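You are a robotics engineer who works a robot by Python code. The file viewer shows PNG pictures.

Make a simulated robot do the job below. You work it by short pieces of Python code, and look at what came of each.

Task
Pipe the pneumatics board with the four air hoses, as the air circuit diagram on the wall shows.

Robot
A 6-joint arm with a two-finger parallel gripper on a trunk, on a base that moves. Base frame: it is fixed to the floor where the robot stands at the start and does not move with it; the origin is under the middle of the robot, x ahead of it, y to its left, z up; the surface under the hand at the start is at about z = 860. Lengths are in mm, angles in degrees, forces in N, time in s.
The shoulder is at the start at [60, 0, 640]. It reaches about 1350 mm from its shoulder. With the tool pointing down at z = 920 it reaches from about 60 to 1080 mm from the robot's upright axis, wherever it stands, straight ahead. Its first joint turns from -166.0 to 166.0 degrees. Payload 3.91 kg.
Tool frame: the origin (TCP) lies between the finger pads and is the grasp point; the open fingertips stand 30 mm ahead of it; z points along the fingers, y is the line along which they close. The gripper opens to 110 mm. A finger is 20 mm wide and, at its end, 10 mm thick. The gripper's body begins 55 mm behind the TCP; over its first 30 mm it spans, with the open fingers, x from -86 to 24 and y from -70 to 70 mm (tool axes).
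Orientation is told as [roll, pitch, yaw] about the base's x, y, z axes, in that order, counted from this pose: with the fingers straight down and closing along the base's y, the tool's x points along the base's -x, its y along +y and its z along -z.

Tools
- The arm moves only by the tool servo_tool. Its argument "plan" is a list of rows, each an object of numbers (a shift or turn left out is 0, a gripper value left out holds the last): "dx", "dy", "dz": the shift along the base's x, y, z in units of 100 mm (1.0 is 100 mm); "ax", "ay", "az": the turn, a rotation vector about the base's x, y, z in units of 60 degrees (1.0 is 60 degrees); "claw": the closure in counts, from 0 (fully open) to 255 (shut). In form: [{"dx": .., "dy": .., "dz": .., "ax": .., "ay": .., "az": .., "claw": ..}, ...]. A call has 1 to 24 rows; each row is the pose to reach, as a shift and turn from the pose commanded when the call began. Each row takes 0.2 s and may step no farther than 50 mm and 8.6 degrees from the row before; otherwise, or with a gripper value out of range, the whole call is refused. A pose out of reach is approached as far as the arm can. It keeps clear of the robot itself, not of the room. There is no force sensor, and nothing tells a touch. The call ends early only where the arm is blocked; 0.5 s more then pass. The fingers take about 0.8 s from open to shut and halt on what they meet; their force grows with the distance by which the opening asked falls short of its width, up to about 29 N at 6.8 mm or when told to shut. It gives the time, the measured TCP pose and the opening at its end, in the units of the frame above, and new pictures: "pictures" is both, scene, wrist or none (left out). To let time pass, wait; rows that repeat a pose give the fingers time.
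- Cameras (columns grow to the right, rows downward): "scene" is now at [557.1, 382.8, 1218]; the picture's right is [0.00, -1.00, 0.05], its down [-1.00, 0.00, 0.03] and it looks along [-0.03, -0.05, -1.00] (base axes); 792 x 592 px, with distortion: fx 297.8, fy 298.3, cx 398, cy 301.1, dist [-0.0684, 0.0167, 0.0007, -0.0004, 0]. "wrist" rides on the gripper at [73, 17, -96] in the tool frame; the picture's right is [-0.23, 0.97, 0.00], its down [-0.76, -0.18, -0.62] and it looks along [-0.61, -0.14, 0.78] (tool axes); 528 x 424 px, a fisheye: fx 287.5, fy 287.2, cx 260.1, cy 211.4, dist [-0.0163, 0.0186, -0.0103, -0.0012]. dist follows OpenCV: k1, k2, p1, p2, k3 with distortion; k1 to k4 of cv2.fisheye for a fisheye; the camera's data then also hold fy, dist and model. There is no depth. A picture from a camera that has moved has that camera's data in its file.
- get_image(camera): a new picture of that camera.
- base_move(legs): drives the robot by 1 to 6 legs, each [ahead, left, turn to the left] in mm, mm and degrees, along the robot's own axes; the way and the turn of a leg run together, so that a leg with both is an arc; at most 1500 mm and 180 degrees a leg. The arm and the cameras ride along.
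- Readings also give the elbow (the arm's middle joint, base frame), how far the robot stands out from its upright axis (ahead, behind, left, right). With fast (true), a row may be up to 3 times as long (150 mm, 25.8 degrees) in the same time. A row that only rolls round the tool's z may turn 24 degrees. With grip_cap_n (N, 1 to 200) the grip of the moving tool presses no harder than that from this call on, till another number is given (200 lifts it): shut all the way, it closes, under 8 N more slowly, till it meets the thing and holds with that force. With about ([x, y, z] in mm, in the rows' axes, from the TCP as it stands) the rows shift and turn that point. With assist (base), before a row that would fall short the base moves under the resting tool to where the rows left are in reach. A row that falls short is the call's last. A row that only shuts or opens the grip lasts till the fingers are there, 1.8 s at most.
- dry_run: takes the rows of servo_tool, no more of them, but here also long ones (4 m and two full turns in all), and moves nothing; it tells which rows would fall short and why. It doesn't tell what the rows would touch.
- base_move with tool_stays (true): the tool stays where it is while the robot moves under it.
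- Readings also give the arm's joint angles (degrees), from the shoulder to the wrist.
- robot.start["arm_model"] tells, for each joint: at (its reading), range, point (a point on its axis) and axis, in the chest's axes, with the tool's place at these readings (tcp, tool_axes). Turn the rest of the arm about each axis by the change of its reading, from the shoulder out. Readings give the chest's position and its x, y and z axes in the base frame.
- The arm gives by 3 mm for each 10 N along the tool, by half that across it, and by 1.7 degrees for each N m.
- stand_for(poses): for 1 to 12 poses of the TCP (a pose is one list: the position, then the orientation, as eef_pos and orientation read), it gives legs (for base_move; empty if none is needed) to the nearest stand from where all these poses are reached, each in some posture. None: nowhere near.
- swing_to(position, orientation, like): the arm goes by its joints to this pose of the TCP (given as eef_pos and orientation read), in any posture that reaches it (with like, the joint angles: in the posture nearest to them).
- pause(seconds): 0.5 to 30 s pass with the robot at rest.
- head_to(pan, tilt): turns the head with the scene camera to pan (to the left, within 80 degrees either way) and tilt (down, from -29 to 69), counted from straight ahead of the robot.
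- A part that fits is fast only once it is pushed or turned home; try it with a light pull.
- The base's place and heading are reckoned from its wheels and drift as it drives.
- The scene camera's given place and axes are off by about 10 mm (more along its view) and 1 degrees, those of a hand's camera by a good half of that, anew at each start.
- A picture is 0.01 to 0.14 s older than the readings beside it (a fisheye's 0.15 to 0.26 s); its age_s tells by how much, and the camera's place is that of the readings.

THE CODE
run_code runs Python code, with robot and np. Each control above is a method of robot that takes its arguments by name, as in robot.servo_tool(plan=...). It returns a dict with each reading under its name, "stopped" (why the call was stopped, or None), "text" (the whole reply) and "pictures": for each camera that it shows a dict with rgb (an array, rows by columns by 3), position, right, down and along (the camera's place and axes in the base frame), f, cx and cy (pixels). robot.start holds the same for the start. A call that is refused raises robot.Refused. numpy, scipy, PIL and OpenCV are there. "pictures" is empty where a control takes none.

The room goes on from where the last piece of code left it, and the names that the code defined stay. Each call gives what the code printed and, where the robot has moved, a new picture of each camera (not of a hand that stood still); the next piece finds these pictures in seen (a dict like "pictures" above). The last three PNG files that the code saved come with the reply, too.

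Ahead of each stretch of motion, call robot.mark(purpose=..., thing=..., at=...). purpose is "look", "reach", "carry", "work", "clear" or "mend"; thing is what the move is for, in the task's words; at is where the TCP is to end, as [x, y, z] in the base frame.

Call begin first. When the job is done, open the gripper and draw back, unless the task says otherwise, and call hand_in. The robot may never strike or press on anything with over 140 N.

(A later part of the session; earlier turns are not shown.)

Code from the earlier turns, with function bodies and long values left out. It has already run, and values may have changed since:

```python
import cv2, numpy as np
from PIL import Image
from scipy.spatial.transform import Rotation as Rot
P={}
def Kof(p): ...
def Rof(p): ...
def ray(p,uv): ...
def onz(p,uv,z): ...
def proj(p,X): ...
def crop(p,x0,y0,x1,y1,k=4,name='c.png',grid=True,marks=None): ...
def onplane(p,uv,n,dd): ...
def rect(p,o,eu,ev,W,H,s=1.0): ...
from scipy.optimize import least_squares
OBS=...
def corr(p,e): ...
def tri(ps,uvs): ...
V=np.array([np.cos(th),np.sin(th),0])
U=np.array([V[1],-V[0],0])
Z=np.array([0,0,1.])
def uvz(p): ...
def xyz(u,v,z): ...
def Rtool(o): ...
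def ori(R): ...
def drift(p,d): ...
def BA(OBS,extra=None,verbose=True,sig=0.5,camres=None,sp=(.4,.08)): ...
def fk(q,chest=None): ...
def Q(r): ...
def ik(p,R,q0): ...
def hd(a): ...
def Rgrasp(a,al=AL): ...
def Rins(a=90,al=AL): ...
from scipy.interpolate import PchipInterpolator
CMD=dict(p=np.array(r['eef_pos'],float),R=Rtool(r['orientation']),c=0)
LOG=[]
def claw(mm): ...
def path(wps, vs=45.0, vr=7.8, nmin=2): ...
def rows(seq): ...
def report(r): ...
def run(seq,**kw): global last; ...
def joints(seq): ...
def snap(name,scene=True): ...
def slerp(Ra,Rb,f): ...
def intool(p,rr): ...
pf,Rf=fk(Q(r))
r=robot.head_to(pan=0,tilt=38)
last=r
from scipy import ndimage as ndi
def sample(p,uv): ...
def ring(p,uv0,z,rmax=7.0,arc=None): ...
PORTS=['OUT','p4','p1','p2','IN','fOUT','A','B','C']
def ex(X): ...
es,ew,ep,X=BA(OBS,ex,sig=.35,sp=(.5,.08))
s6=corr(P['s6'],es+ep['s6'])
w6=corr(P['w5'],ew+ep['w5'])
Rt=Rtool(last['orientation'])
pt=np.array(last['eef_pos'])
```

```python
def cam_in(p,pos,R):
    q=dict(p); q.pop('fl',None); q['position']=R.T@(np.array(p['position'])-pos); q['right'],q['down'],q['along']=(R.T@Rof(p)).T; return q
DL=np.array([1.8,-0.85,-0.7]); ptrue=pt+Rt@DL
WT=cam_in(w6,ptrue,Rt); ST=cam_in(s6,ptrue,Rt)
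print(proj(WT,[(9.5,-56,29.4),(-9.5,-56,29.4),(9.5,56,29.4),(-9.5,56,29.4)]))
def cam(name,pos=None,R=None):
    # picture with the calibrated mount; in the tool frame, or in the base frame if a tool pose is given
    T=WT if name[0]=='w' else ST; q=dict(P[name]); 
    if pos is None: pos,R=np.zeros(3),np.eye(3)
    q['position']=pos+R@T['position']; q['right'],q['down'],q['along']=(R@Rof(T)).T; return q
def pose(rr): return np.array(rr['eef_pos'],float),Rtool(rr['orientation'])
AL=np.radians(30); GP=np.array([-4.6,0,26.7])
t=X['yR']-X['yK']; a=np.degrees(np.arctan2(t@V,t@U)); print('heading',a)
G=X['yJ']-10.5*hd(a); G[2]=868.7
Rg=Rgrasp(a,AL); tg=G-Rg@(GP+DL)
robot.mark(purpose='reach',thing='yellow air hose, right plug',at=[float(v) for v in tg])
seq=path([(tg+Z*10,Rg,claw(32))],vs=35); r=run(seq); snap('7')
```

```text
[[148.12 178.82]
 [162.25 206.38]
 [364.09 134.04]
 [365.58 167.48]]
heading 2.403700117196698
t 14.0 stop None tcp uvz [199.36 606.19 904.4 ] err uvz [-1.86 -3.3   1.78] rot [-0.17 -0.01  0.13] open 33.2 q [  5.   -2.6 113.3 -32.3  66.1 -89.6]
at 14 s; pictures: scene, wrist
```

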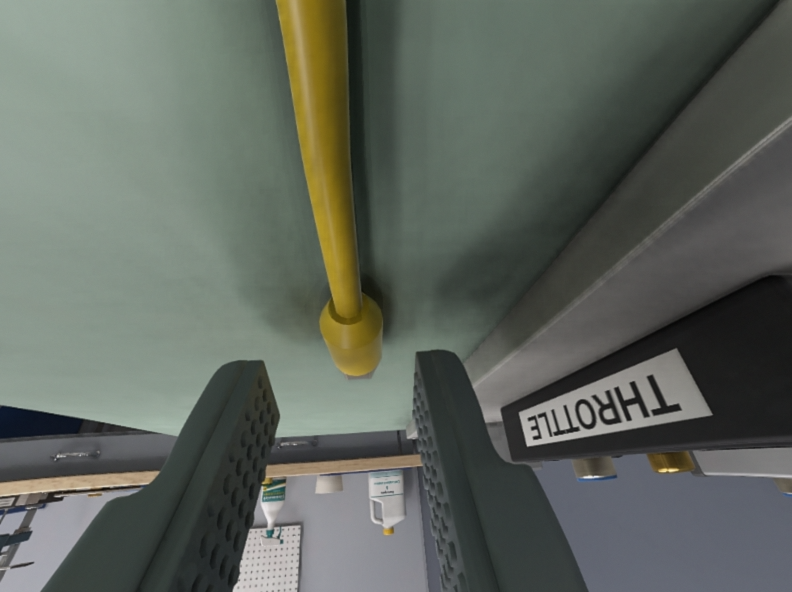

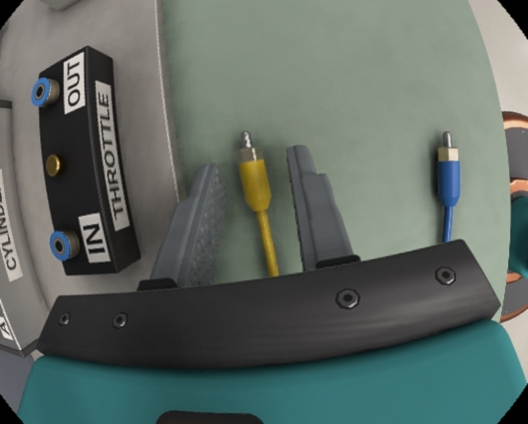

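```python
print(last['text'])
for k in ['s7','w7']: print(k,intool(P[k],last)[0], CMD['R'].T@(P[k]['position']-CMD['p']))
for k in ['s6','w6']: print(k,LOG[0][0]['R'].T@(P[k]['position']-LOG[0][0]['p']))
CH=(np.array(last['chest position']),np.array(last['chest axes']).T)
print('fk-cmd',uvz(fk(Q(last))[0]-CMD['p']), 'before',uvz(pf-LOG[0][0]['p']))
w7=corr(P['w7'],ew); s7=corr(P['s7'],es)
crop(w7,195,115,335,245,6,'c1.png',marks=proj(w7,[X['yR'],X['yJ'],X['yK']]))
crop(s7,240,250,460,440,4,'c2.png',marks=proj(s7,[X['yR'],X['yJ'],X['yK']]))
for n in ['IN','fOUT']:
    uv=proj(w7,X[n]); u2,e=ring(w7,uv,X[n][2]); print(n,uv,u2,e)
```

```text
clock: 14.0
eef_pos: [636.9, 39.6, 904.4]
orientation: [0.2, 30.0, 114.4]
opening: 33.2
joint angles: [5.0, -2.6, 0.0, 113.3, -32.3, 66.1, -89.6]
elbow: [72.8, 23.1, 1234.3]
joints allow a turn about the tool's z of: [260.0, -80.0]
robot x, y, heading: [2.4, -1.7, 16.9]
stands out: [676.0, 305.0, 305.0, 305.0]
chest position: [59.0, 16.8, 639.6]
chest axes: [[0.9566, 0.2915, -0.0028], [-0.2915, 0.9566, 0.0002], [0.0027, 0.0006, 1.0]]
head pan, tilt: [-5.5, 29.6]
s7 [-53.72  -9.81 -25.16] [-54.6   -6.44 -27.69]
w7 [ 74.48  16.84 -93.42] [ 73.7   19.66 -95.99]
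s6 [-53.56  -9.47 -27.13]
w6 [ 74.5   17.01 -95.67]
fk-cmd [ 1.83 -5.98  3.64] before [ 2.63 -3.26  3.42]
IN [ 57.07 247.54] (np.float64(58.38), np.float64(245.82)) 3.4580631217761044
fOUT [37.08 92.52] (np.float64(39.02), np.float64(91.23)) 5.369620137474975
at 14 s; pictures: c1.png, c2.png
```

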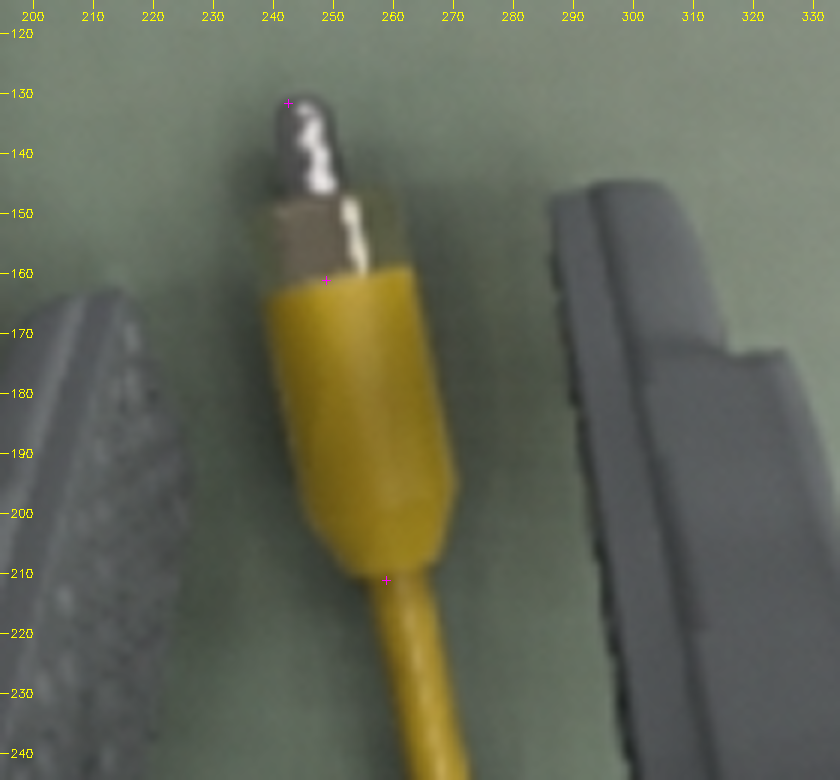

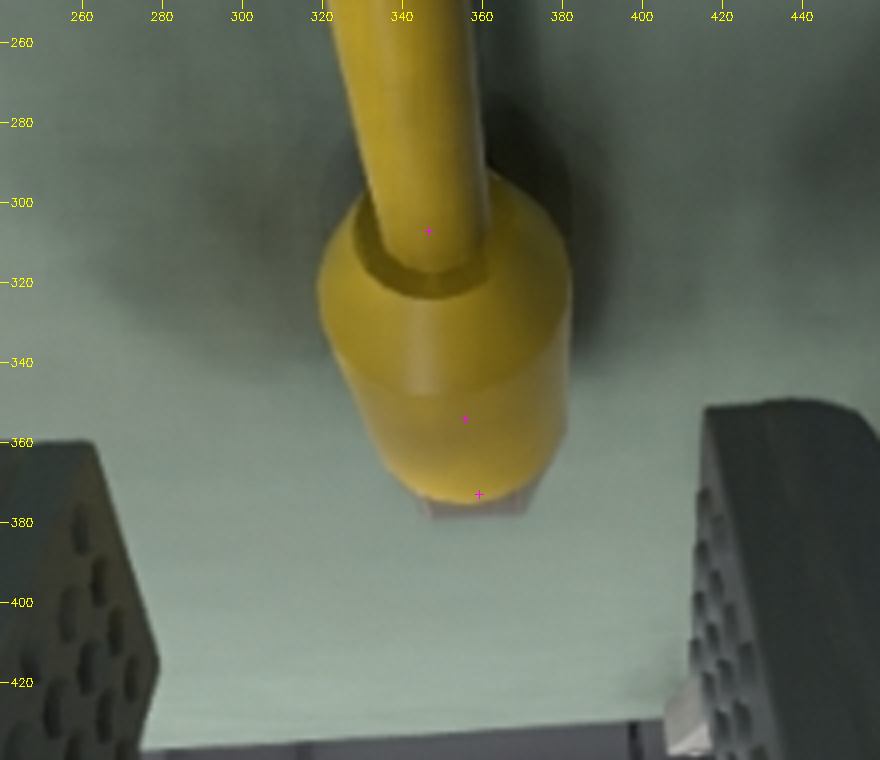

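```python
from scipy.spatial import ConvexHull
PM=dict(R=6.5,Lb=20.5,Lk=27.4,Rk=3.7,Lt=16.5)
def score(c,col):
    r,g,b=c[...,0],c[...,1],c[...,2]; s=r+g+b+30
    return {'y':((r+g)/2-b)/s,'b':(b-r)/s,'r':(r-g)/s,'g':(g-(r+b)/2)/s}[col]
def circ(c,t,R,n=48):
    a=np.cross(t,[0.1,0.9,0.4]); a/=np.linalg.norm(a); b=np.cross(t,a); w=np.linspace(0,2*np.pi,n,endpoint=False)
    return c+R*(np.cos(w)[:,None]*a+np.sin(w)[:,None]*b)
def hull(p,J,t,M=None):
    M=M or PM
    uv=proj(p,np.vstack([circ(J,t,M['R']),circ(J-M['Lb']*t,t,M['R']),circ(J-M['Lk']*t,t,M['Rk'])])); return ConvexHull(uv),uv
def edges(p,J,t,col,w,M=None,occ=None):
    h,uv=hull(p,J,t,M); poly=uv[h.vertices]; seg=np.roll(poly,-1,0)-poly; L=np.linalg.norm(seg,axis=1); cs=np.r_[0,np.cumsum(L)]
    s=np.linspace(0,cs[-1],90,endpoint=False); i=np.searchsorted(cs,s,'right')-1
    pts=poly[i]+seg[i]*((s-cs[i])/L[i])[:,None]; n=np.c_[seg[i,1],-seg[i,0]]/L[i][:,None]
    o=np.arange(-w,w+.01,.25); S=score(sample(p,(pts[:,None]+o[None,:,None]*n[:,None]).reshape(-1,2)),col).reshape(len(pts),-1)
    out=[]; thr={'y':.12,'b':.10,'r':.12,'g':.06}[col]
    for k in range(len(pts)):
        a,b=S[k,:4].mean(),S[k,-4:].mean()
        if a-b<thr: continue
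        m=(a+b)/2; j=np.where((S[k,:-1]>=m)&(S[k,1:]<m))[0]
        if len(j)==0: continue
        j=j[np.abs(o[j]).argmin()]; e=pts[k]+n[k]*(o[j]+.25*(S[k,j]-m)/(S[k,j]-S[k,j+1]))
        if not(2<e[0]<p['rgb'].shape[1]-3 and 2<e[1]<p['rgb'].shape[0]-3): continue
        if occ is not None and any((hh.equations@np.r_[e,1]).max()<2.0 for hh in occ): continue
        out.append(e)
    return np.array(out).reshape(-1,2)
def fingers(name,op):
    T=cam(name); hs=[]
    for sg in (1,-1):
        pts=[(x,sg*(op/2+y),z) for x in(-10,10) for y in (0,10) for z in (30,-15)]; hs.append(ConvexHull(proj(T,pts)))
    return hs
def fitplug(ps,J,t,col,occs=None,prior=None,free=(),ws=(7,5,4,3,3),show=None):
    J=np.array(J,float); t=np.array(t,float)/np.linalg.norm(t); M=dict(PM)
    for w in ws:
        E=[edges(p,J,t,col,w,M,occs[i] if occs else None) for i,p in enumerate(ps)]
        a=np.cross(t,[0.1,0.9,0.4]); a/=np.linalg.norm(a); b=np.cross(t,a)
        def un(x):
            tt=t+(x[3]*a+x[4]*b)/20; MM=dict(M)
            for k,v in zip(free,x[5:]): MM[k]=M[k]+v
            return J+x[:3],tt/np.linalg.norm(tt),MM
        def f(x):
            JJ,tt,MM=un(x); res=[x*.03]
            for p,e in zip(ps,E):
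                if len(e): res.append((hull(p,JJ,tt,MM)[0].equations@np.c_[e,np.ones(len(e))].T).max(0))
            if prior: res.append(np.array(prior(JJ,tt),float))
            return np.concatenate(res)
        s=least_squares(f,np.zeros(5+len(free)),loss='cauchy',f_scale=max(.5,w/5)); J,t,M=un(s.x)
    print('fit',col,'J',J,'t',t.round(3),'n',[len(e) for e in E],'med %.2f'%np.median(np.abs(s.fun)),{k:round(M[k],2) for k in free})
    if show: showplug(ps,J,t,show,E,M)
    return J,t
def showplug(ps,J,t,name,E=None,M=None,extra=None,half=None):
    ims=[]
    for i,p in enumerate(ps):
        h,uv=hull(p,J,t,M); c=proj(p,J-4*t); hw=half or int(max(35,np.ptp(uv,axis=0).max()*1.0)); H,W=p['rgb'].shape[:2]
        x0=int(np.clip(c[0]-hw,0,W-2*hw)); y0=int(np.clip(c[1]-hw,0,H-2*hw)); k=560/(2*hw)
        im=crop(p,x0,y0,x0+2*hw,y0+2*hw,k,None,marks=proj(p,[J+PM['Lt']*t]+(list(extra) if extra is not None else [])))
        tr=lambda q:((q-[x0,y0]+.5)*k-.5).round().astype(np.int32)
        cv2.polylines(im,[tr(uv[h.vertices])],True,(255,0,255),1)
        if E:
            for e in E[i]: cv2.circle(im,tuple(int(v) for v in tr(e)),1,(0,255,255),-1)
        ims.append(im[:559,:559])
    Image.fromarray(np.hstack(ims)).save(name)
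T0=np.array([np.cos(AL),0,np.sin(AL)]); UP=np.array([np.sin(AL),0,-np.cos(AL)])
J,t=fitplug([cam('w7'),cam('s7')],GP+10.5*T0-11*UP+[0,-2.5,0],T0,'y',free=('R','Lb','Lk'),show='c1.png')
def grasperr(J,t):
    d=J-10.5*t-GP; print('plug from grasp point: along %.2f, y %.2f, up %.2f; yaw %.1f pitch %.1f'%(d@T0,d[1],d@UP,np.degrees(t[1]),np.degrees(t@UP))); return d
grasperr(J,t)
```

```text
fit y J [-0.25 -3.05 41.25] t [ 0.89 -0.02  0.45] n [84, 60] med 0.22 {'R': np.float64(6.71), 'Lb': np.float64(19.18), 'Lk': np.float64(26.79)}
plug from grasp point: along 0.56, y -2.84, up -10.98; yaw -1.1 pitch 3.0
at 14 s; pictures: c1.png
```

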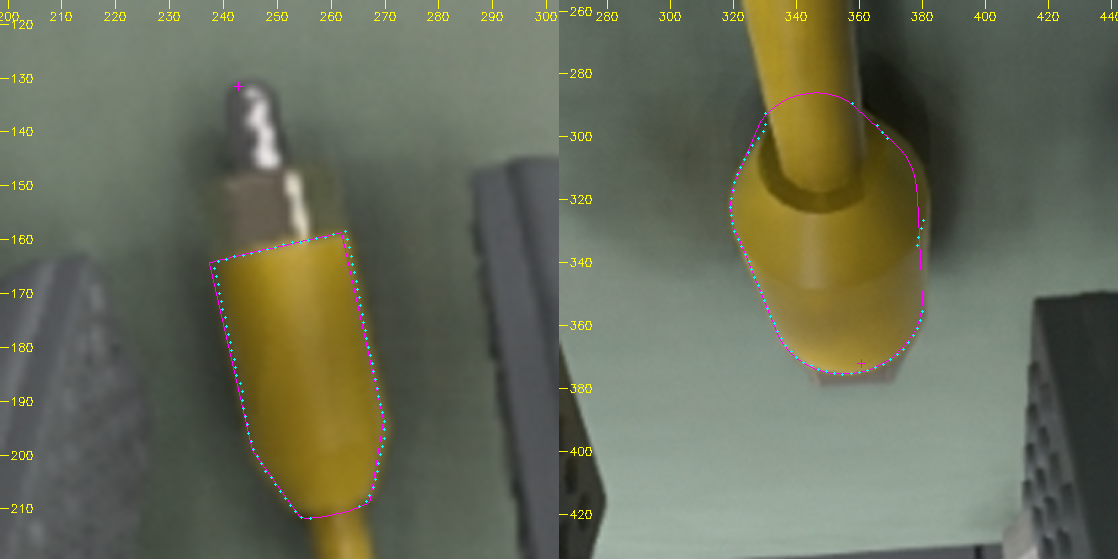

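```python
def score(c,col):
    r,g,b=c[...,0],c[...,1],c[...,2]
    return {'y':((r+g)/2-b),'b':(b-(r+g)/2),'r':(r-g),'g':(g-(r+b)/2)}[col]/200
def showplug(ps,J,t,name,E=None,M=None,extra=None,half=None):
    ims=[]; M=M or PM
    for i,p in enumerate(ps):
        h,uv=hull(p,J,t,M); c=proj(p,J-4*t); hw=half or int(max(35,np.ptp(uv,axis=0).max()*1.0)); H,W=p['rgb'].shape[:2]
        x0=int(np.clip(c[0]-hw,0,W-2*hw)); y0=int(np.clip(c[1]-hw,0,H-2*hw)); k=560/(2*hw)
        im=crop(p,x0,y0,x0+2*hw,y0+2*hw,k,None,marks=proj(p,[J+PM['Lt']*t]+(list(extra) if extra is not None else [])))
        tr=lambda q:((q-[x0,y0]+.5)*k-.5).round().astype(np.int32)
        for q in tr(uv): im[np.clip(q[1],0,558):np.clip(q[1],0,558)+2,np.clip(q[0],0,558):np.clip(q[0],0,558)+2]=(255,0,255)
        if E:
            for e in E[i]: cv2.circle(im,tuple(int(v) for v in tr(e)),1,(0,255,255),-1)
        ims.append(im[:559,:559])
    Image.fromarray(np.hstack(ims)).save(name)
J,t=fitplug([cam('w7'),cam('s7')],J,T0,'y',free=('R','Lb','Lk','Rk'),ws=(8,7,6,5,4,3,3),show='c1.png'); grasperr(J,t)
p7,R7=pose(last); print(uvz(p7+R7@(J+DL)),uvz(X['yJ']))
Rt6=Rtool(LOG[0][1]['orientation'])
J6,t6=fitplug([cam('w6'),cam('s6')],Rt6.T@(X['yJ']-ptrue),Rt6.T@hd(2.4),'y',free=('R','Lb','Lk','Rk'),ws=(5,4,3,3),show='c2.png'); print(uvz(ptrue+Rt6@J6),uvz(Rt6@t6).round(3)*57.3)
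```

```text
fit y J [-0.36 -3.08 41.58] t [ 0.89 -0.01  0.46] n [87, 78] med 0.19 {'R': np.float64(6.98), 'Lb': np.float64(18.92), 'Lk': np.float64(26.27), 'Rk': np.float64(3.62)}
plug from grasp point: along 0.62, y -2.98, up -11.24; yaw -0.6 pitch 2.6
[220.86 610.97 869.7 ] [222.25 611.22 868.62]
fit y J [-72.36   0.65 139.32] t [ 0.85 -0.    0.52] n [88, 85] med 0.10 {'R': np.float64(6.61), 'Lb': np.float64(20.24), 'Lk': np.float64(26.3), 'Rk': np.float64(3.96)}
[222.02 610.93 867.38] [57.13  2.18  3.55]
at 14 s; pictures: c1.png, c2.png
```

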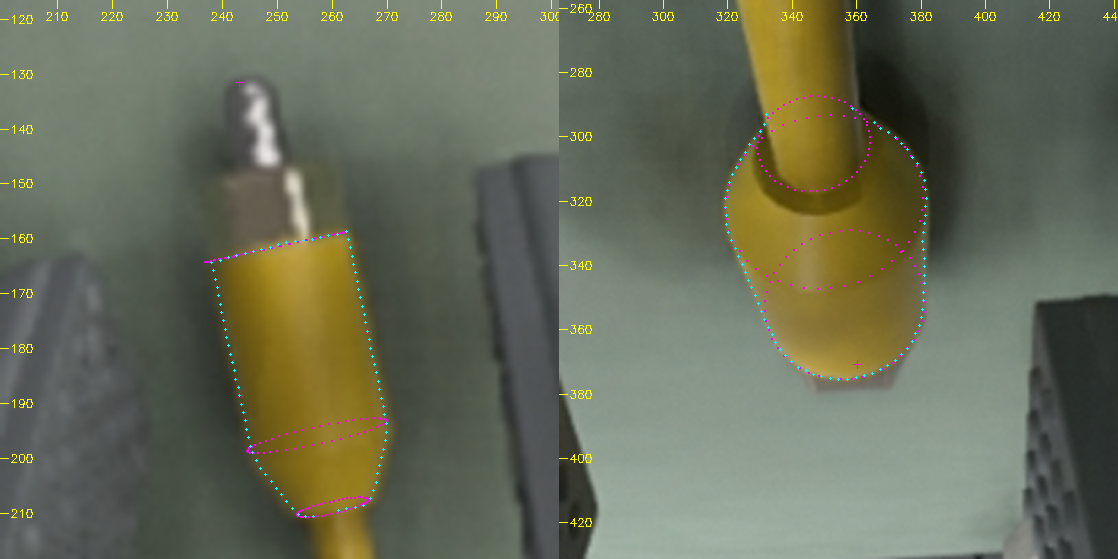

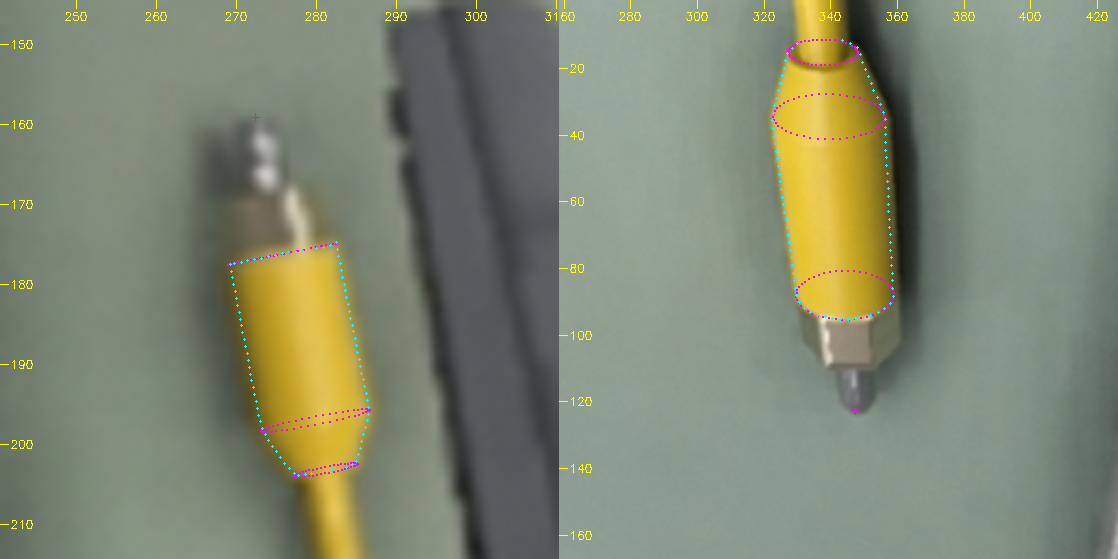

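```python
rim7=np.array([(327.8,307.5),(328.5,313.3),(332,318.8),(339,323),(347,324.3),(354.5,323),(360.5,319.5),(330,300.8)])
rim6=np.array([(327.2,17.0),(331,19.6),(338,20.7),(344,19.3),(348,15.5)])
def circres(p,c,t,R,pts):
    h=ConvexHull(proj(p,circ(c,t,R,72))); return (h.equations@np.c_[pts,np.ones(len(pts))].T).max(0)
sets=[([cam('w7'),cam('s7')],J,t,rim7,[(0,(245,130.3))]),([cam('w6'),cam('s6')],J6,t6,rim6,[(1,(348.2,123.3)),(0,(272.6,159.1))])]
PM=dict(R=6.9,Lb=20,Lk=26.3,Rk=4.1,Lt=17.)
ES=[[edges(p,JJ,tt,'y',4) for p in ps] for ps,JJ,tt,_,_ in sets]
keys=['R','Lb','Lk','Rk','Lt']
def f(x):
    M=dict(zip(keys,x[:5])); res=[x[17:20]/np.array([.5,.5,.5]),[x[20]/.5]]
    for i,(ps,JJ,tt,rim,tips) in enumerate(sets):
        J_=x[5+6*i:8+6*i]; t_=x[8+6*i:11+6*i]; res.append([(np.linalg.norm(t_)-1)*100]); t_=t_/np.linalg.norm(t_)
        ps=[ps[0],dict(ps[1],position=ps[1]['position']+x[17:20])]
        for p,e in zip(ps,ES[i]): res.append(((hull(p,J_,t_,M)[0].equations@np.c_[e,np.ones(len(e))].T).max(0)+x[20])*.7)
        res.append(2*circres(ps[1],J_-M['Lk']*t_,t_,M['Rk'],rim))
        for c,uv in tips: res.append(2*(proj(ps[c],J_+M['Lt']*t_)-uv))
    return np.concatenate(res)
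s=least_squares(f,np.r_[[PM[k] for k in keys],J,t,J6,t6,0,0,0,0],loss='soft_l1',f_scale=.5)
print(dict(zip(keys,s.x[:5].round(2))),s.x[17:],np.median(np.abs(s.fun)))
J,t=s.x[5:8],s.x[8:11]/np.linalg.norm(s.x[8:11]); grasperr(J,t)
print(uvz(p7+R7@(J+DL)),uvz(R7@t)*57.3,uvz(ptrue+Rt6@s.x[11:14]),uvz(Rt6@s.x[14:17])*57.3)
showplug([cam('w7'),dict(cam('s7'),position=ST['position']+s.x[17:20])],J,t,'c1.png',M=dict(zip(keys,s.x[:5])))
```

```text
{'R': np.float64(6.89), 'Lb': np.float64(20.34), 'Lk': np.float64(26.29), 'Rk': np.float64(4.18), 'Lt': np.float64(17.16)} [0.09 0.51 0.71 0.43] 0.12592618296758973
plug from grasp point: along 0.58, y -2.62, up -11.12; yaw 0.1 pitch 0.5
[220.85 610.49 869.45] [57.25  2.45  0.49] [221.93 610.65 867.66] [57.24  2.5   0.87]
at 14 s; pictures: c1.png
```

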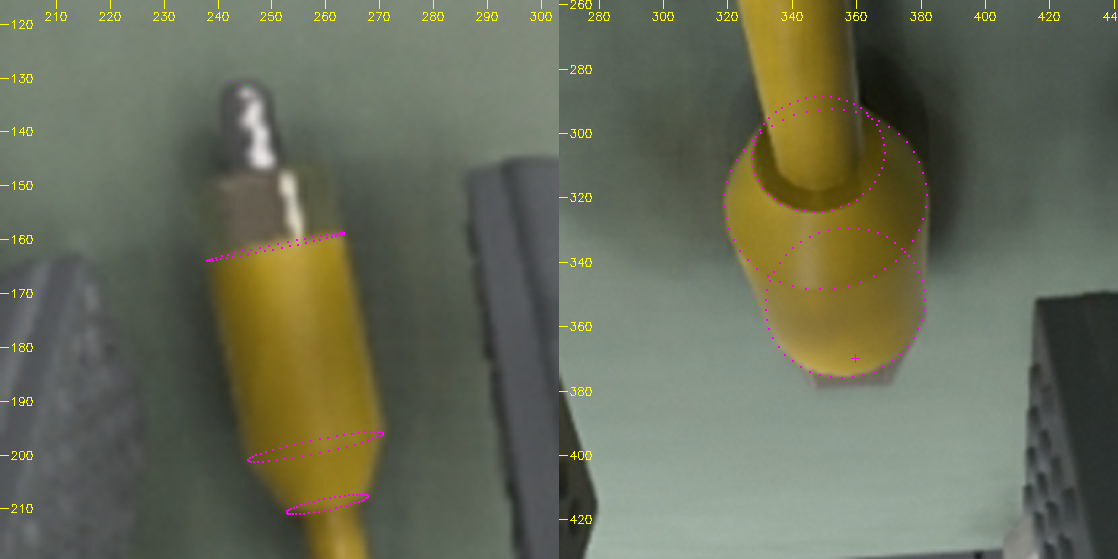

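```python
PM=dict(zip(keys,s.x[:5])); ST['position']=ST['position']+s.x[17:20]; EB=0.43
def fitplug(ps,J,t,col,occs=None,prior=None,ws=(8,6,5,4,4),show=None,rim=None,tips=(),extra=None):
    J=np.array(J,float); t=np.array(t,float)/np.linalg.norm(t)
    for w in ws:
        E=[edges(p,J,t,col,w,PM,occs[i] if occs else None) for i,p in enumerate(ps)]
        a=np.cross(t,[0.1,0.9,0.4]); a/=np.linalg.norm(a); b=np.cross(t,a)
        def un(x):
            tt=t+(x[3]*a+x[4]*b)/20; return J+x[:3],tt/np.linalg.norm(tt)
        def f(x):
            JJ,tt=un(x); res=[x*.03]
            for p,e in zip(ps,E):
                if len(e): res.append((hull(p,JJ,tt)[0].equations@np.c_[e,np.ones(len(e))].T).max(0)+EB)
            if rim is not None: res.append(2*circres(ps[1],JJ-PM['Lk']*tt,tt,PM['Rk'],np.array(rim,float)))
            for c,uv in tips: res.append(3*(proj(ps[c],JJ+PM['Lt']*tt)-uv))
            if prior: res.append(np.array(prior(JJ,tt),float))
            return np.concatenate(res)
        s=least_squares(f,np.zeros(5),loss='cauchy' if w<6 else 'soft_l1',f_scale=max(.7,w/5)); J,t=un(s.x)
    print('fit',col,'J',J,'t',t.round(3).tolist(),'n',[len(e) for e in E],'med %.2f'%np.median(np.abs(s.fun)))
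    if show: showplug(ps,J,t,show,E,extra=extra)
    return J,t
d=grasperr(J,t)
robot.mark(purpose='reach',thing='yellow air hose, right plug',at=[float(v) for v in CMD['p']+CMD['R']@d])
r=run(path([(CMD['p']+CMD['R']@(d-.4*UP),CMD['R'])],vs=8)); snap('8')
J,t=fitplug([cam('w8'),cam('s8')],GP+10.5*T0,T0,'y',show='c1.png'); grasperr(J,t)
```

```text
plug from grasp point: along 0.58, y -2.62, up -11.12; yaw 0.1 pitch 0.5
t 15.0 stop None tcp uvz [201.16 611.5  892.  ] err uvz [-0.53 -0.62  0.9 ] rot [-0.26 -0.01  0.08] open 33.2 q [  4.9  -1.8 113.8 -32.6  65.1 -88.9]
fit y J [ 4.76  1.46 31.37] t [0.862, 0.005, 0.506] n [86, 66] med 0.33
plug from grasp point: along -0.06, y 1.41, up 0.71; yaw 0.3 pitch -0.4
at 15 s; pictures: scene, wrist, c1.png
```

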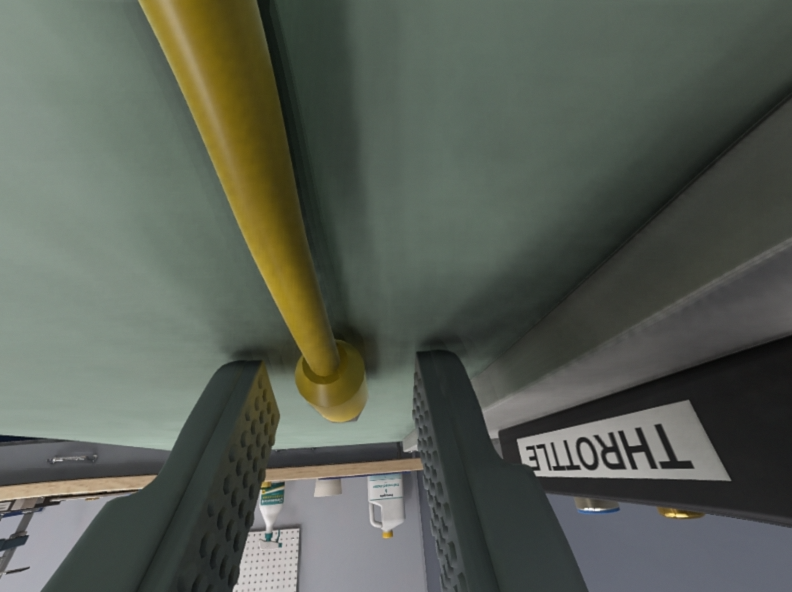

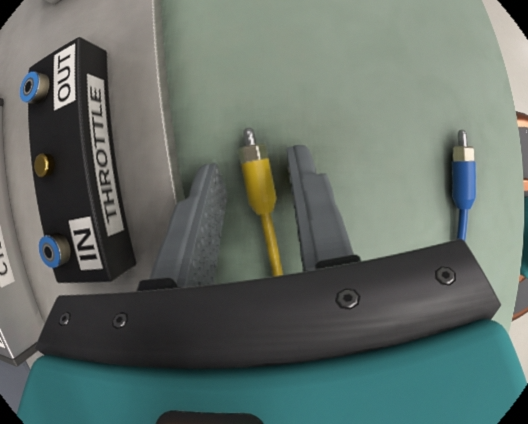

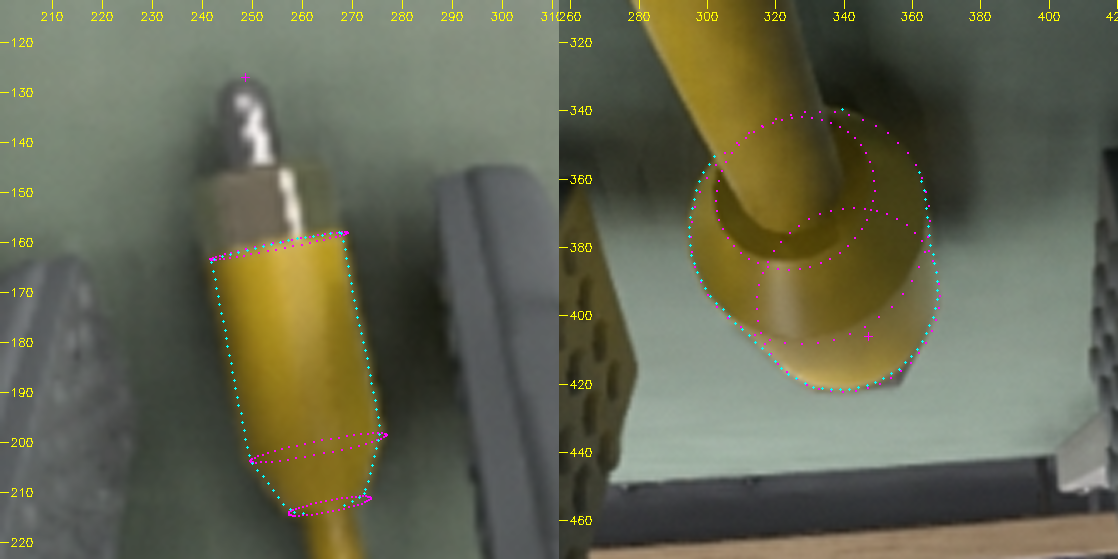

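```python
robot.mark(purpose='reach',thing='yellow air hose, right plug',at=[float(v) for v in CMD['p']])
r=run([(CMD['p'],CMD['R'],255.)]); snap('9')
def inhand(n,col,J0=None,t0=None,**kw):
    op=last['opening']+2
    J,t=fitplug([cam('w'+n),cam('s'+n)],GP+10.5*T0 if J0 is None else J0,T0 if t0 is None else t0,col,occs=[fingers('w'+n,op),fingers('s'+n,op)],show='c1.png',**kw); grasperr(J,t); return J,t
J,t=inhand('9','y')
```

```text
t 15.5 stop None tcp uvz [201.35 611.43 892.1 ] err uvz [-0.35 -0.7   1.  ] rot [-0.26 -0.01  0.08] open 12.5 q [  5.   -1.8 113.8 -32.5  65.1 -89. ]
fit y J [ 4.68  0.31 31.43] t [0.868, 0.01, 0.497] n [27, 41] med 0.14
plug from grasp point: along -0.10, y 0.21, up 0.51; yaw 0.6 pitch 0.2
at 16 s; pictures: scene, wrist, c1.png
```

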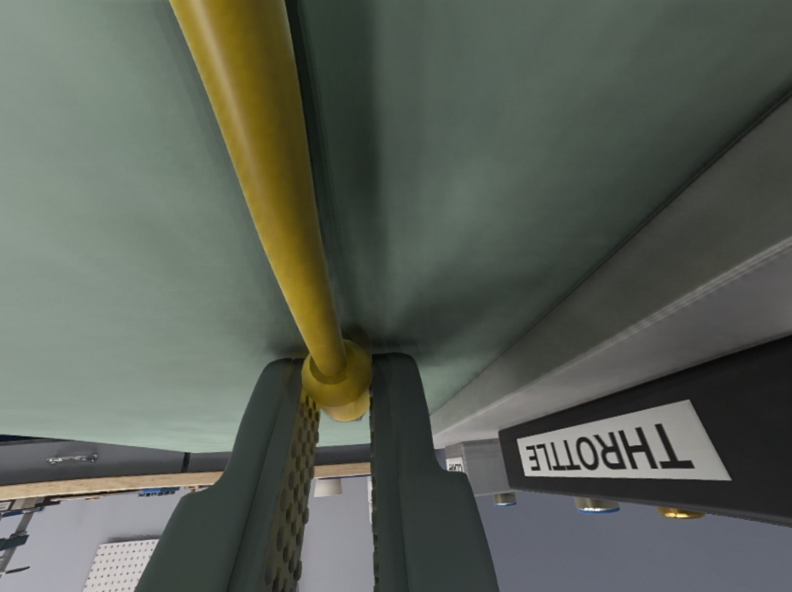

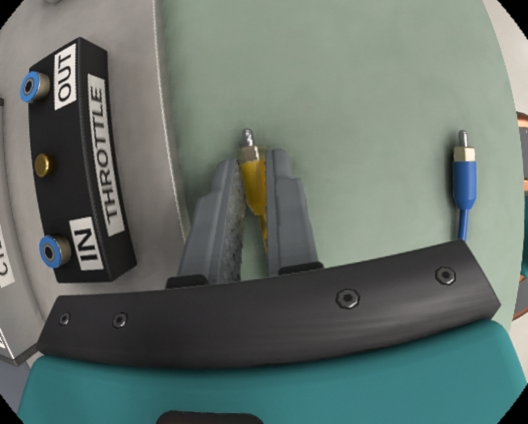

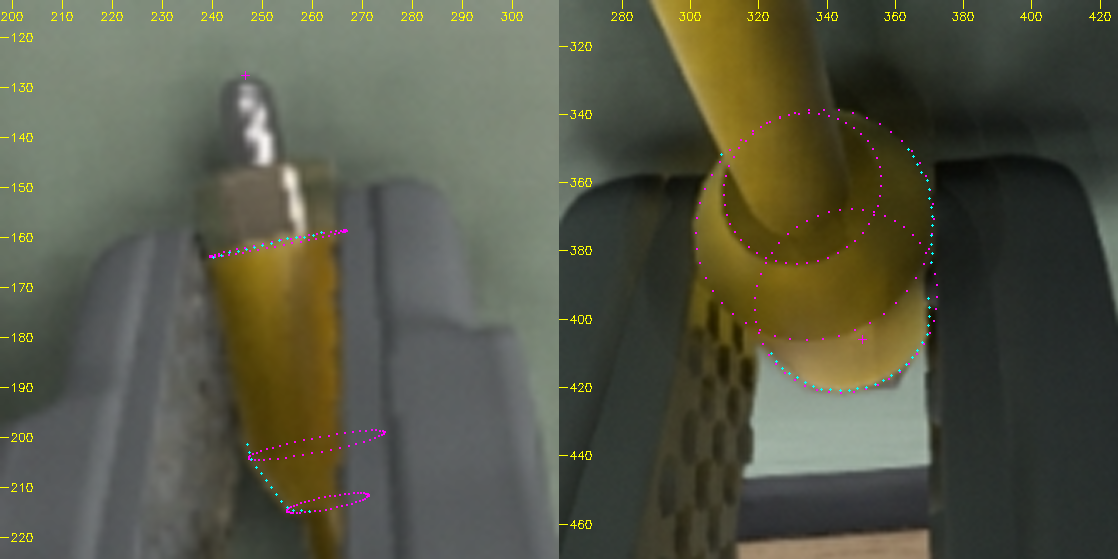

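```python
def boxpts(xs,ys,zs,st=12):
    g=[np.linspace(a,b,max(2,int(abs(b-a)/st)+2)) for a,b in (xs,ys,zs)]; return np.array(np.meshgrid(*g)).reshape(3,-1).T
def handpts(op):
    Rh=Rof(ST); piv=np.array([-88,1.5,-126.]); hb=boxpts((-45,45),(-42,-5),(55,87))@Rh.T+piv
    return dict(finger=np.vstack([boxpts((-10,10),(s*op/2,s*(op/2+10)),(0,30)) for s in(1,-1)]+[boxpts((-10,10),(s*op/2,s*(op/2+20)),(-55,0)) for s in(1,-1)]),
      body=np.vstack([boxpts((-24,24),(-62,62),(-130,-55)),boxpts((-45,45),(-45,45),(-240,-130),20)]),
      wcam=boxpts((-22,22),(-22,22),(-30,0))@Rof(WT).T+WT['position'],head=np.vstack([hb,boxpts((-118,-58),(-30,30),(-156,-96),20)]))
BOX=dict(table=((-900,500),(438,900),(700,862)),board=((-213,470),(651,872),(800,873)),supply=((-181,-107),(684,750),(800,912)),gauge=((-170,-118),(750,872),(800,913)),valve=((-55,107),(688,738),(800,907)),throttle=((180,300),(686,729),(800,900)),cyl=((116,380),(802,845),(800,918)),clamp=((378,422),(688,736),(800,908)),wall=((-900,900),(872,999),(0,2000)))
FILLED=set()
def clearance(seq,op=14,verbose=True):
    B=dict(BOX)
    for n in PORTS:
        c=uvz(X[n]); B['port'+n]=((c[0]-9,c[0]+9),(c[1]-9,c[1]+9),(800,c[2]+(36 if n in FILLED else 0)))
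    H=handpts(op); best={}
    for i,(p,R,c) in enumerate(seq):
        for k,pts in H.items():
            w=uvz(p+(pts+DL)@R.T)
            for n,b in B.items():
                b=np.array(b,float); e=np.maximum(b[:,0]-w,w-b[:,1]); d=(np.linalg.norm(np.maximum(e,0),axis=1)+np.minimum(e.max(1),0)).min()
                if d<best.get((k,n),(1e9,))[0]: best[(k,n)]=(d,i)
    print('clear:',', '.join('%s-%s %.0f@%d'%(k[0],k[1],v[0],v[1]) for k,v in sorted(best.items(),key=lambda kv:kv[1][0])[:8]))
def tcp_for(g,R,pt=None): return np.array(g,float)-R@((GP if pt is None else pt)+DL)
def Rfor(t,a):
    # tool orientation that makes the held plug vertical, coming in along heading a
    R=Rins(a,AL); v=R@t; ax=np.cross(v,-Z); return Rot.from_rotvec(ax/max(np.linalg.norm(ax),1e-9)*np.arcsin(np.linalg.norm(ax))).as_matrix()@R
TIP=J+PM['Lt']*t
Ri=Rfor(t,90); Rg=CMD['R']
g0=CMD['p']+Rg@(GP+DL)
wps=[(CMD['p']+Z*25,Rg),(tcp_for(xyz(205,640,965),slerp(Rg,Ri,.35)),slerp(Rg,Ri,.35)),(tcp_for(xyz(205,740,1010),slerp(Rg,Ri,.8)),slerp(Rg,Ri,.8)),(tcp_for(xyz(245,815,1010),Ri),Ri),(tcp_for(X['B']+Z*30,Ri,TIP),Ri)]
seq=path(wps,vs=32,vr=7); joints(seq); clearance(seq); print(robot.dry_run(plan=rows(seq[:24]))['text'])
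```

```text
rows 21 qmin [  5.  -5. 103. -32.  25. -89.] qmax [ 21.   5. 113.  59.  67. -59.] max step [2. 2. 2. 8. 4. 4.]
clear: finger-table 14@0, finger-board 21@0, head-board 23@0, head-valve 27@0, head-table 27@0, finger-wall 34@20, finger-portB 43@20, finger-throttle 46@0
every row is in reach
at 16 s; pictures: scene, wrist
```

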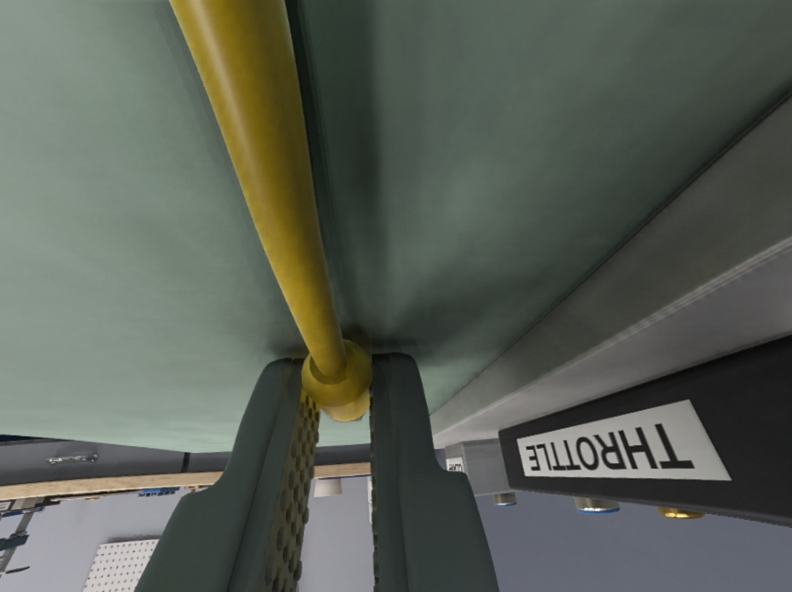

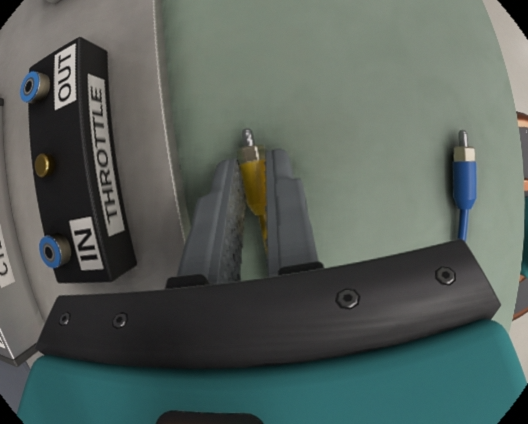

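```python
wps[-1]=(tcp_for(X['B']+Z*30+V*5,Ri,TIP),Ri)
robot.mark(purpose='carry',thing='yellow air hose plug to cylinder port B',at=[float(v) for v in tcp_for(X['B'],Ri,TIP)])
r=run(path(wps,vs=32,vr=7)); snap('10')
J,t=inhand('10','y',J,t)
```

```text
t 20.9 stop None tcp uvz [290.94 813.19 997.7 ] err uvz [ 1.93 -0.39  0.43] rot [ 0.01 -0.12  0.12] open 12.5 q [ 21.6   5.4 102.3  58.8  26.6 -70.4]
fit y J [ 4.01  1.18 32.79] t [0.88, -0.001, 0.476] n [24, 49] med 0.38
plug from grasp point: along 0.00, y 1.20, up -1.26; yaw -0.1 pitch 1.6
at 22 s; pictures: scene, wrist, c1.png
```

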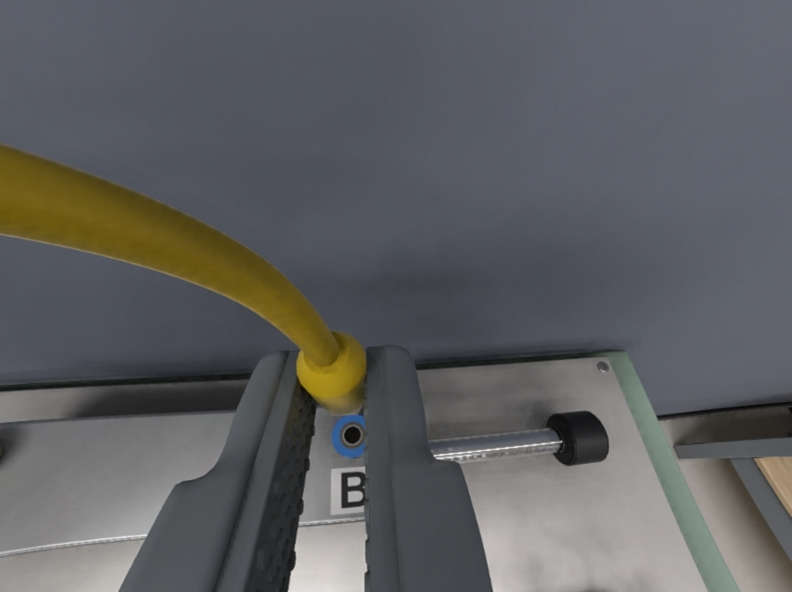

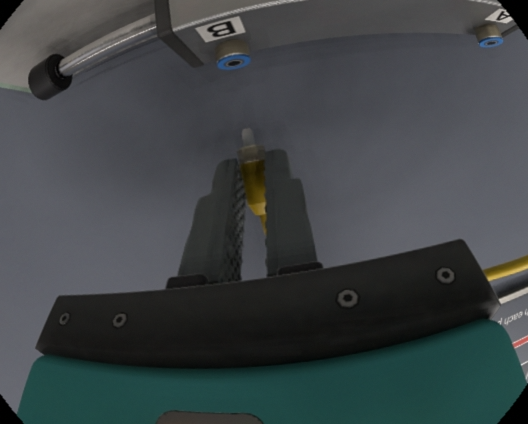

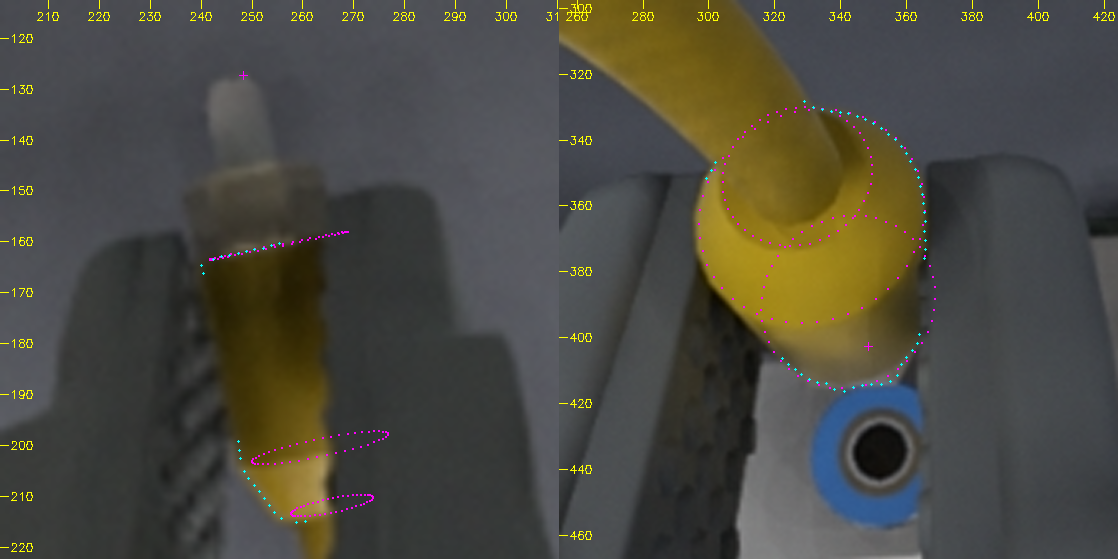

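```python
print(last['head pan, tilt'],[l[1]['head pan, tilt'] for l in LOG])
for n in ['6','7','8','9','10']:
    a,b=P['s'+n],P['w'+n]; Rrel=Rof(WT)@Rof(b).T@Rof(a)
    print(n,Rof(WT)@Rof(b).T@(a['position']-b['position'])+WT['position'],np.degrees(Rot.from_matrix(Rrel@Rof(ST).T).as_rotvec()))
Image.fromarray(np.vstack([crop(P['s'+n],200,330,480,500,3.5,None) for n in ['9','10']])).save('c1.png')
```

```text
[-5.5, 29.6] [[-28.0, -3.9], [-5.5, 29.6], [-5.5, 29.6], [-5.5, 29.6], [-5.5, 29.6]]
6 [-57.84  -7.47 -24.68] [ 0.06 -0.75  0.45]
7 [-58.17  -7.06 -25.08] [ 0.08 -0.85  0.39]
8 [-56.11  -6.86 -24.83] [ 0.07 -0.79  0.41]
9 [-56.05  -6.84 -24.82] [ 0.07 -0.79  0.41]
10 [-57.67  -7.58 -24.58] [ 0.14 -0.98  0.48]
at 22 s; pictures: c1.png
```

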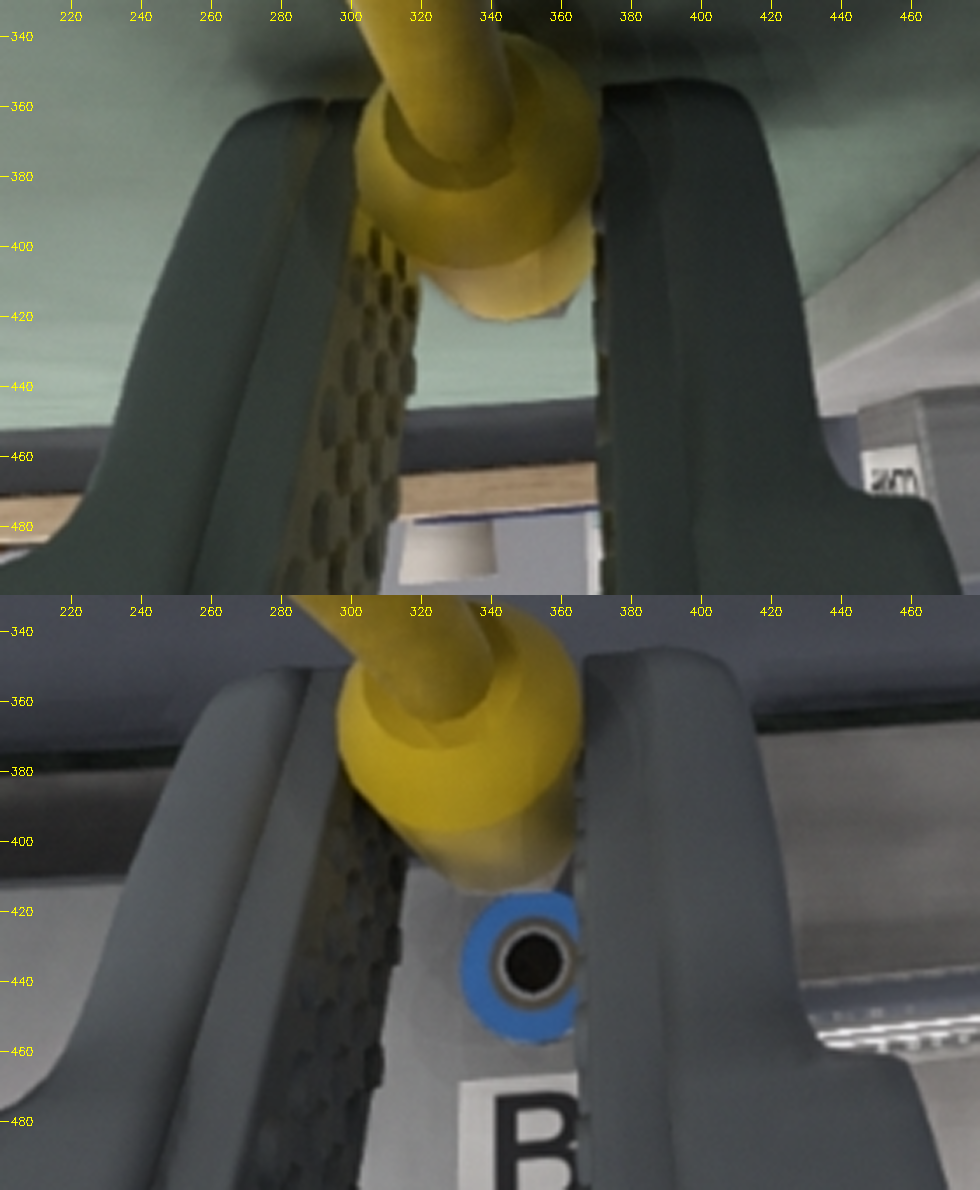

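```python
def densify(pl,step=4):
    pl=np.array(pl,float); s=np.r_[0,np.cumsum(np.linalg.norm(np.diff(pl,axis=0),axis=1))]; f=PchipInterpolator(s,pl); tt=np.arange(2,s[-1]-1,step)
    d=f(tt+.5)-f(tt-.5); d/=np.linalg.norm(d,axis=1,keepdims=True); return f(tt),np.c_[d[:,1],-d[:,0]]
def gedge(p,pts,n,w):
    o=np.arange(-w-1,w+1.01,.25); tn=np.c_[-n[:,1],n[:,0]]; S=0
    for k in (-1,0,1): S=S+sample(p,((pts+k*tn)[:,None]+o[None,:,None]*n[:,None]).reshape(-1,2)).reshape(len(pts),len(o),3)/3
    g=np.linalg.norm(S[:,8:]-S[:,:-8],axis=2); g=ndi.gaussian_filter1d(g,1.5,axis=1); j=g.argmax(1); return o[4:-4][j],g.max(1),g
cL=np.array([(0,568),(45,545),(80,508),(110,420),(150,310),(190,210),(228,135),(255,110),(285,100),(320,99),(345,99)])/3.5+[199.5,329.5]
cR=np.array([(612,88),(650,83),(690,80),(735,88),(757,110),(775,170),(800,290),(822,420),(835,470),(860,490),(925,498),(940,520),(958,585)])/3.5+[199.5,329.5]
FM=[]; s9=cam('s9')
for c,sg in((cL,1),(cR,-1)):
    pts,n=densify(c); o,g,_=gedge(s9,pts,n,2.5); e=pts+n*o[:,None]; ok=(g>7)&(np.abs(o)<2.4)
    A=onplane(s9,e[ok],[1,0,0],-9.5); Bn=onplane(s9,(e+n)[ok],[1,0,0],-9.5); Bt=onplane(s9,(e+np.c_[-n[:,1],n[:,0]])[ok],[1,0,0],-9.5)
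    FM.append((A,Bt,sg)); print(ok.sum(),len(ok))
PIV=np.array([-88,0,-127.])
def headcam(name,x):
    q=cam(name); Rr=Rot.from_rotvec(np.radians(x[0])*np.array([1.,0,0])).as_matrix()@Rot.from_rotvec(np.radians(x[1])*Rof(ST)[:,0]).as_matrix()
    q['position']=PIV+Rr@(ST['position']-PIV); q['right'],q['down'],q['along']=(Rr@Rof(ST)).T; return q
HX={}
def reghead(name,op,show=None):
    sample(P[name],np.zeros((1,2)))
    def model(x):
        dy=lambda sg:np.array([0,sg*(op+x[2]-12.5)/2,0]); q=headcam(name,x)
        a=proj(q,np.vstack([A+dy(sg) for A,B,sg in FM])); b=proj(q,np.vstack([B+dy(sg) for A,B,sg in FM])); d=b-a; d/=np.linalg.norm(d,axis=1,keepdims=True)
        return a,np.c_[d[:,1],-d[:,0]]
    G=cv2.GaussianBlur(P[name]['rgb'].astype(np.float32),(0,0),1.2); gx=cv2.Sobel(G,cv2.CV_32F,1,0)/8; gy=cv2.Sobel(G,cv2.CV_32F,0,1)/8
    best=(-1,None)
    for a_ in np.arange(-1.0,1.01,.08):
        for b_ in np.arange(-1.0,1.01,.08):
            a,n=model([a_,b_,0]); i=a.round().astype(int); i[:,0]=i[:,0].clip(0,791); i[:,1]=i[:,1].clip(0,591)
            sc=np.minimum(np.linalg.norm(gx[i[:,1],i[:,0]]*n[:,:1]+gy[i[:,1],i[:,0]]*n[:,1:],axis=1),6).mean()
            if sc>best[0]: best=(sc,np.array([a_,b_,0.]))
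    x=best[1]
    for w in (3,2,2):
        a,n=model(x); o,g,_=gedge(P[name],a,n,w); e=a+n*o[:,None]; ok=(g>6)&(np.abs(o)<w-.1)
        s=least_squares(lambda x:np.r_[((model(x)[0]-e)*n).sum(1)[ok],x[2]*.5],x,loss='cauchy',f_scale=.5); x=s.x
    print('head',name,x,'n',ok.sum(),'med %.2f'%np.median(np.abs(s.fun))); HX[name]=x
    if show: crop(P[name],170,320,520,520,3,show,marks=model(x)[0])
    return headcam(name,x)
for n,op in [('s9',12.5),('s8',33.2),('s6',35.9)]: reghead(n,op)
sT=reghead('s10',12.5,'c2.png')
def inhand(n,col,J0=None,t0=None,**kw):
    op=last['opening']; sT=reghead('s'+n,op); wT=cam('w'+n)
    occ=[[ConvexHull(proj(T,[(x,sg*(op/2+1+y),z) for x in(-10,10) for y in (0,10) for z in (30,-15)])) for sg in(1,-1)] for T in (wT,sT)]
    J,t=fitplug([wT,sT],GP+10.5*T0 if J0 is None else J0,T0 if t0 is None else t0,col,occs=occ,show='c1.png',**kw); grasperr(J,t); return J,t,wT,sT
J,t,wT,sT=inhand('10','y')
```

```text
44 45
51 51
head s9 [-0. -0. -0.] n 95 med 0.01
head s8 [ 0.02 -0.03 -0.46] n 87 med 0.24
head s6 [ 0.02 -0.06 -0.55] n 88 med 0.26
head s10 [ 0.41 -0.59 -0.11] n 88 med 0.25
head s10 [ 0.41 -0.59 -0.11] n 88 med 0.25
fit y J [ 4.81 -0.1  31.22] t [0.876, -0.012, 0.483] n [24, 47] med 0.18
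plug from grasp point: along -0.09, y 0.02, up 0.58; yaw -0.7 pitch 1.1
at 22 s; pictures: c2.png, c1.png
```

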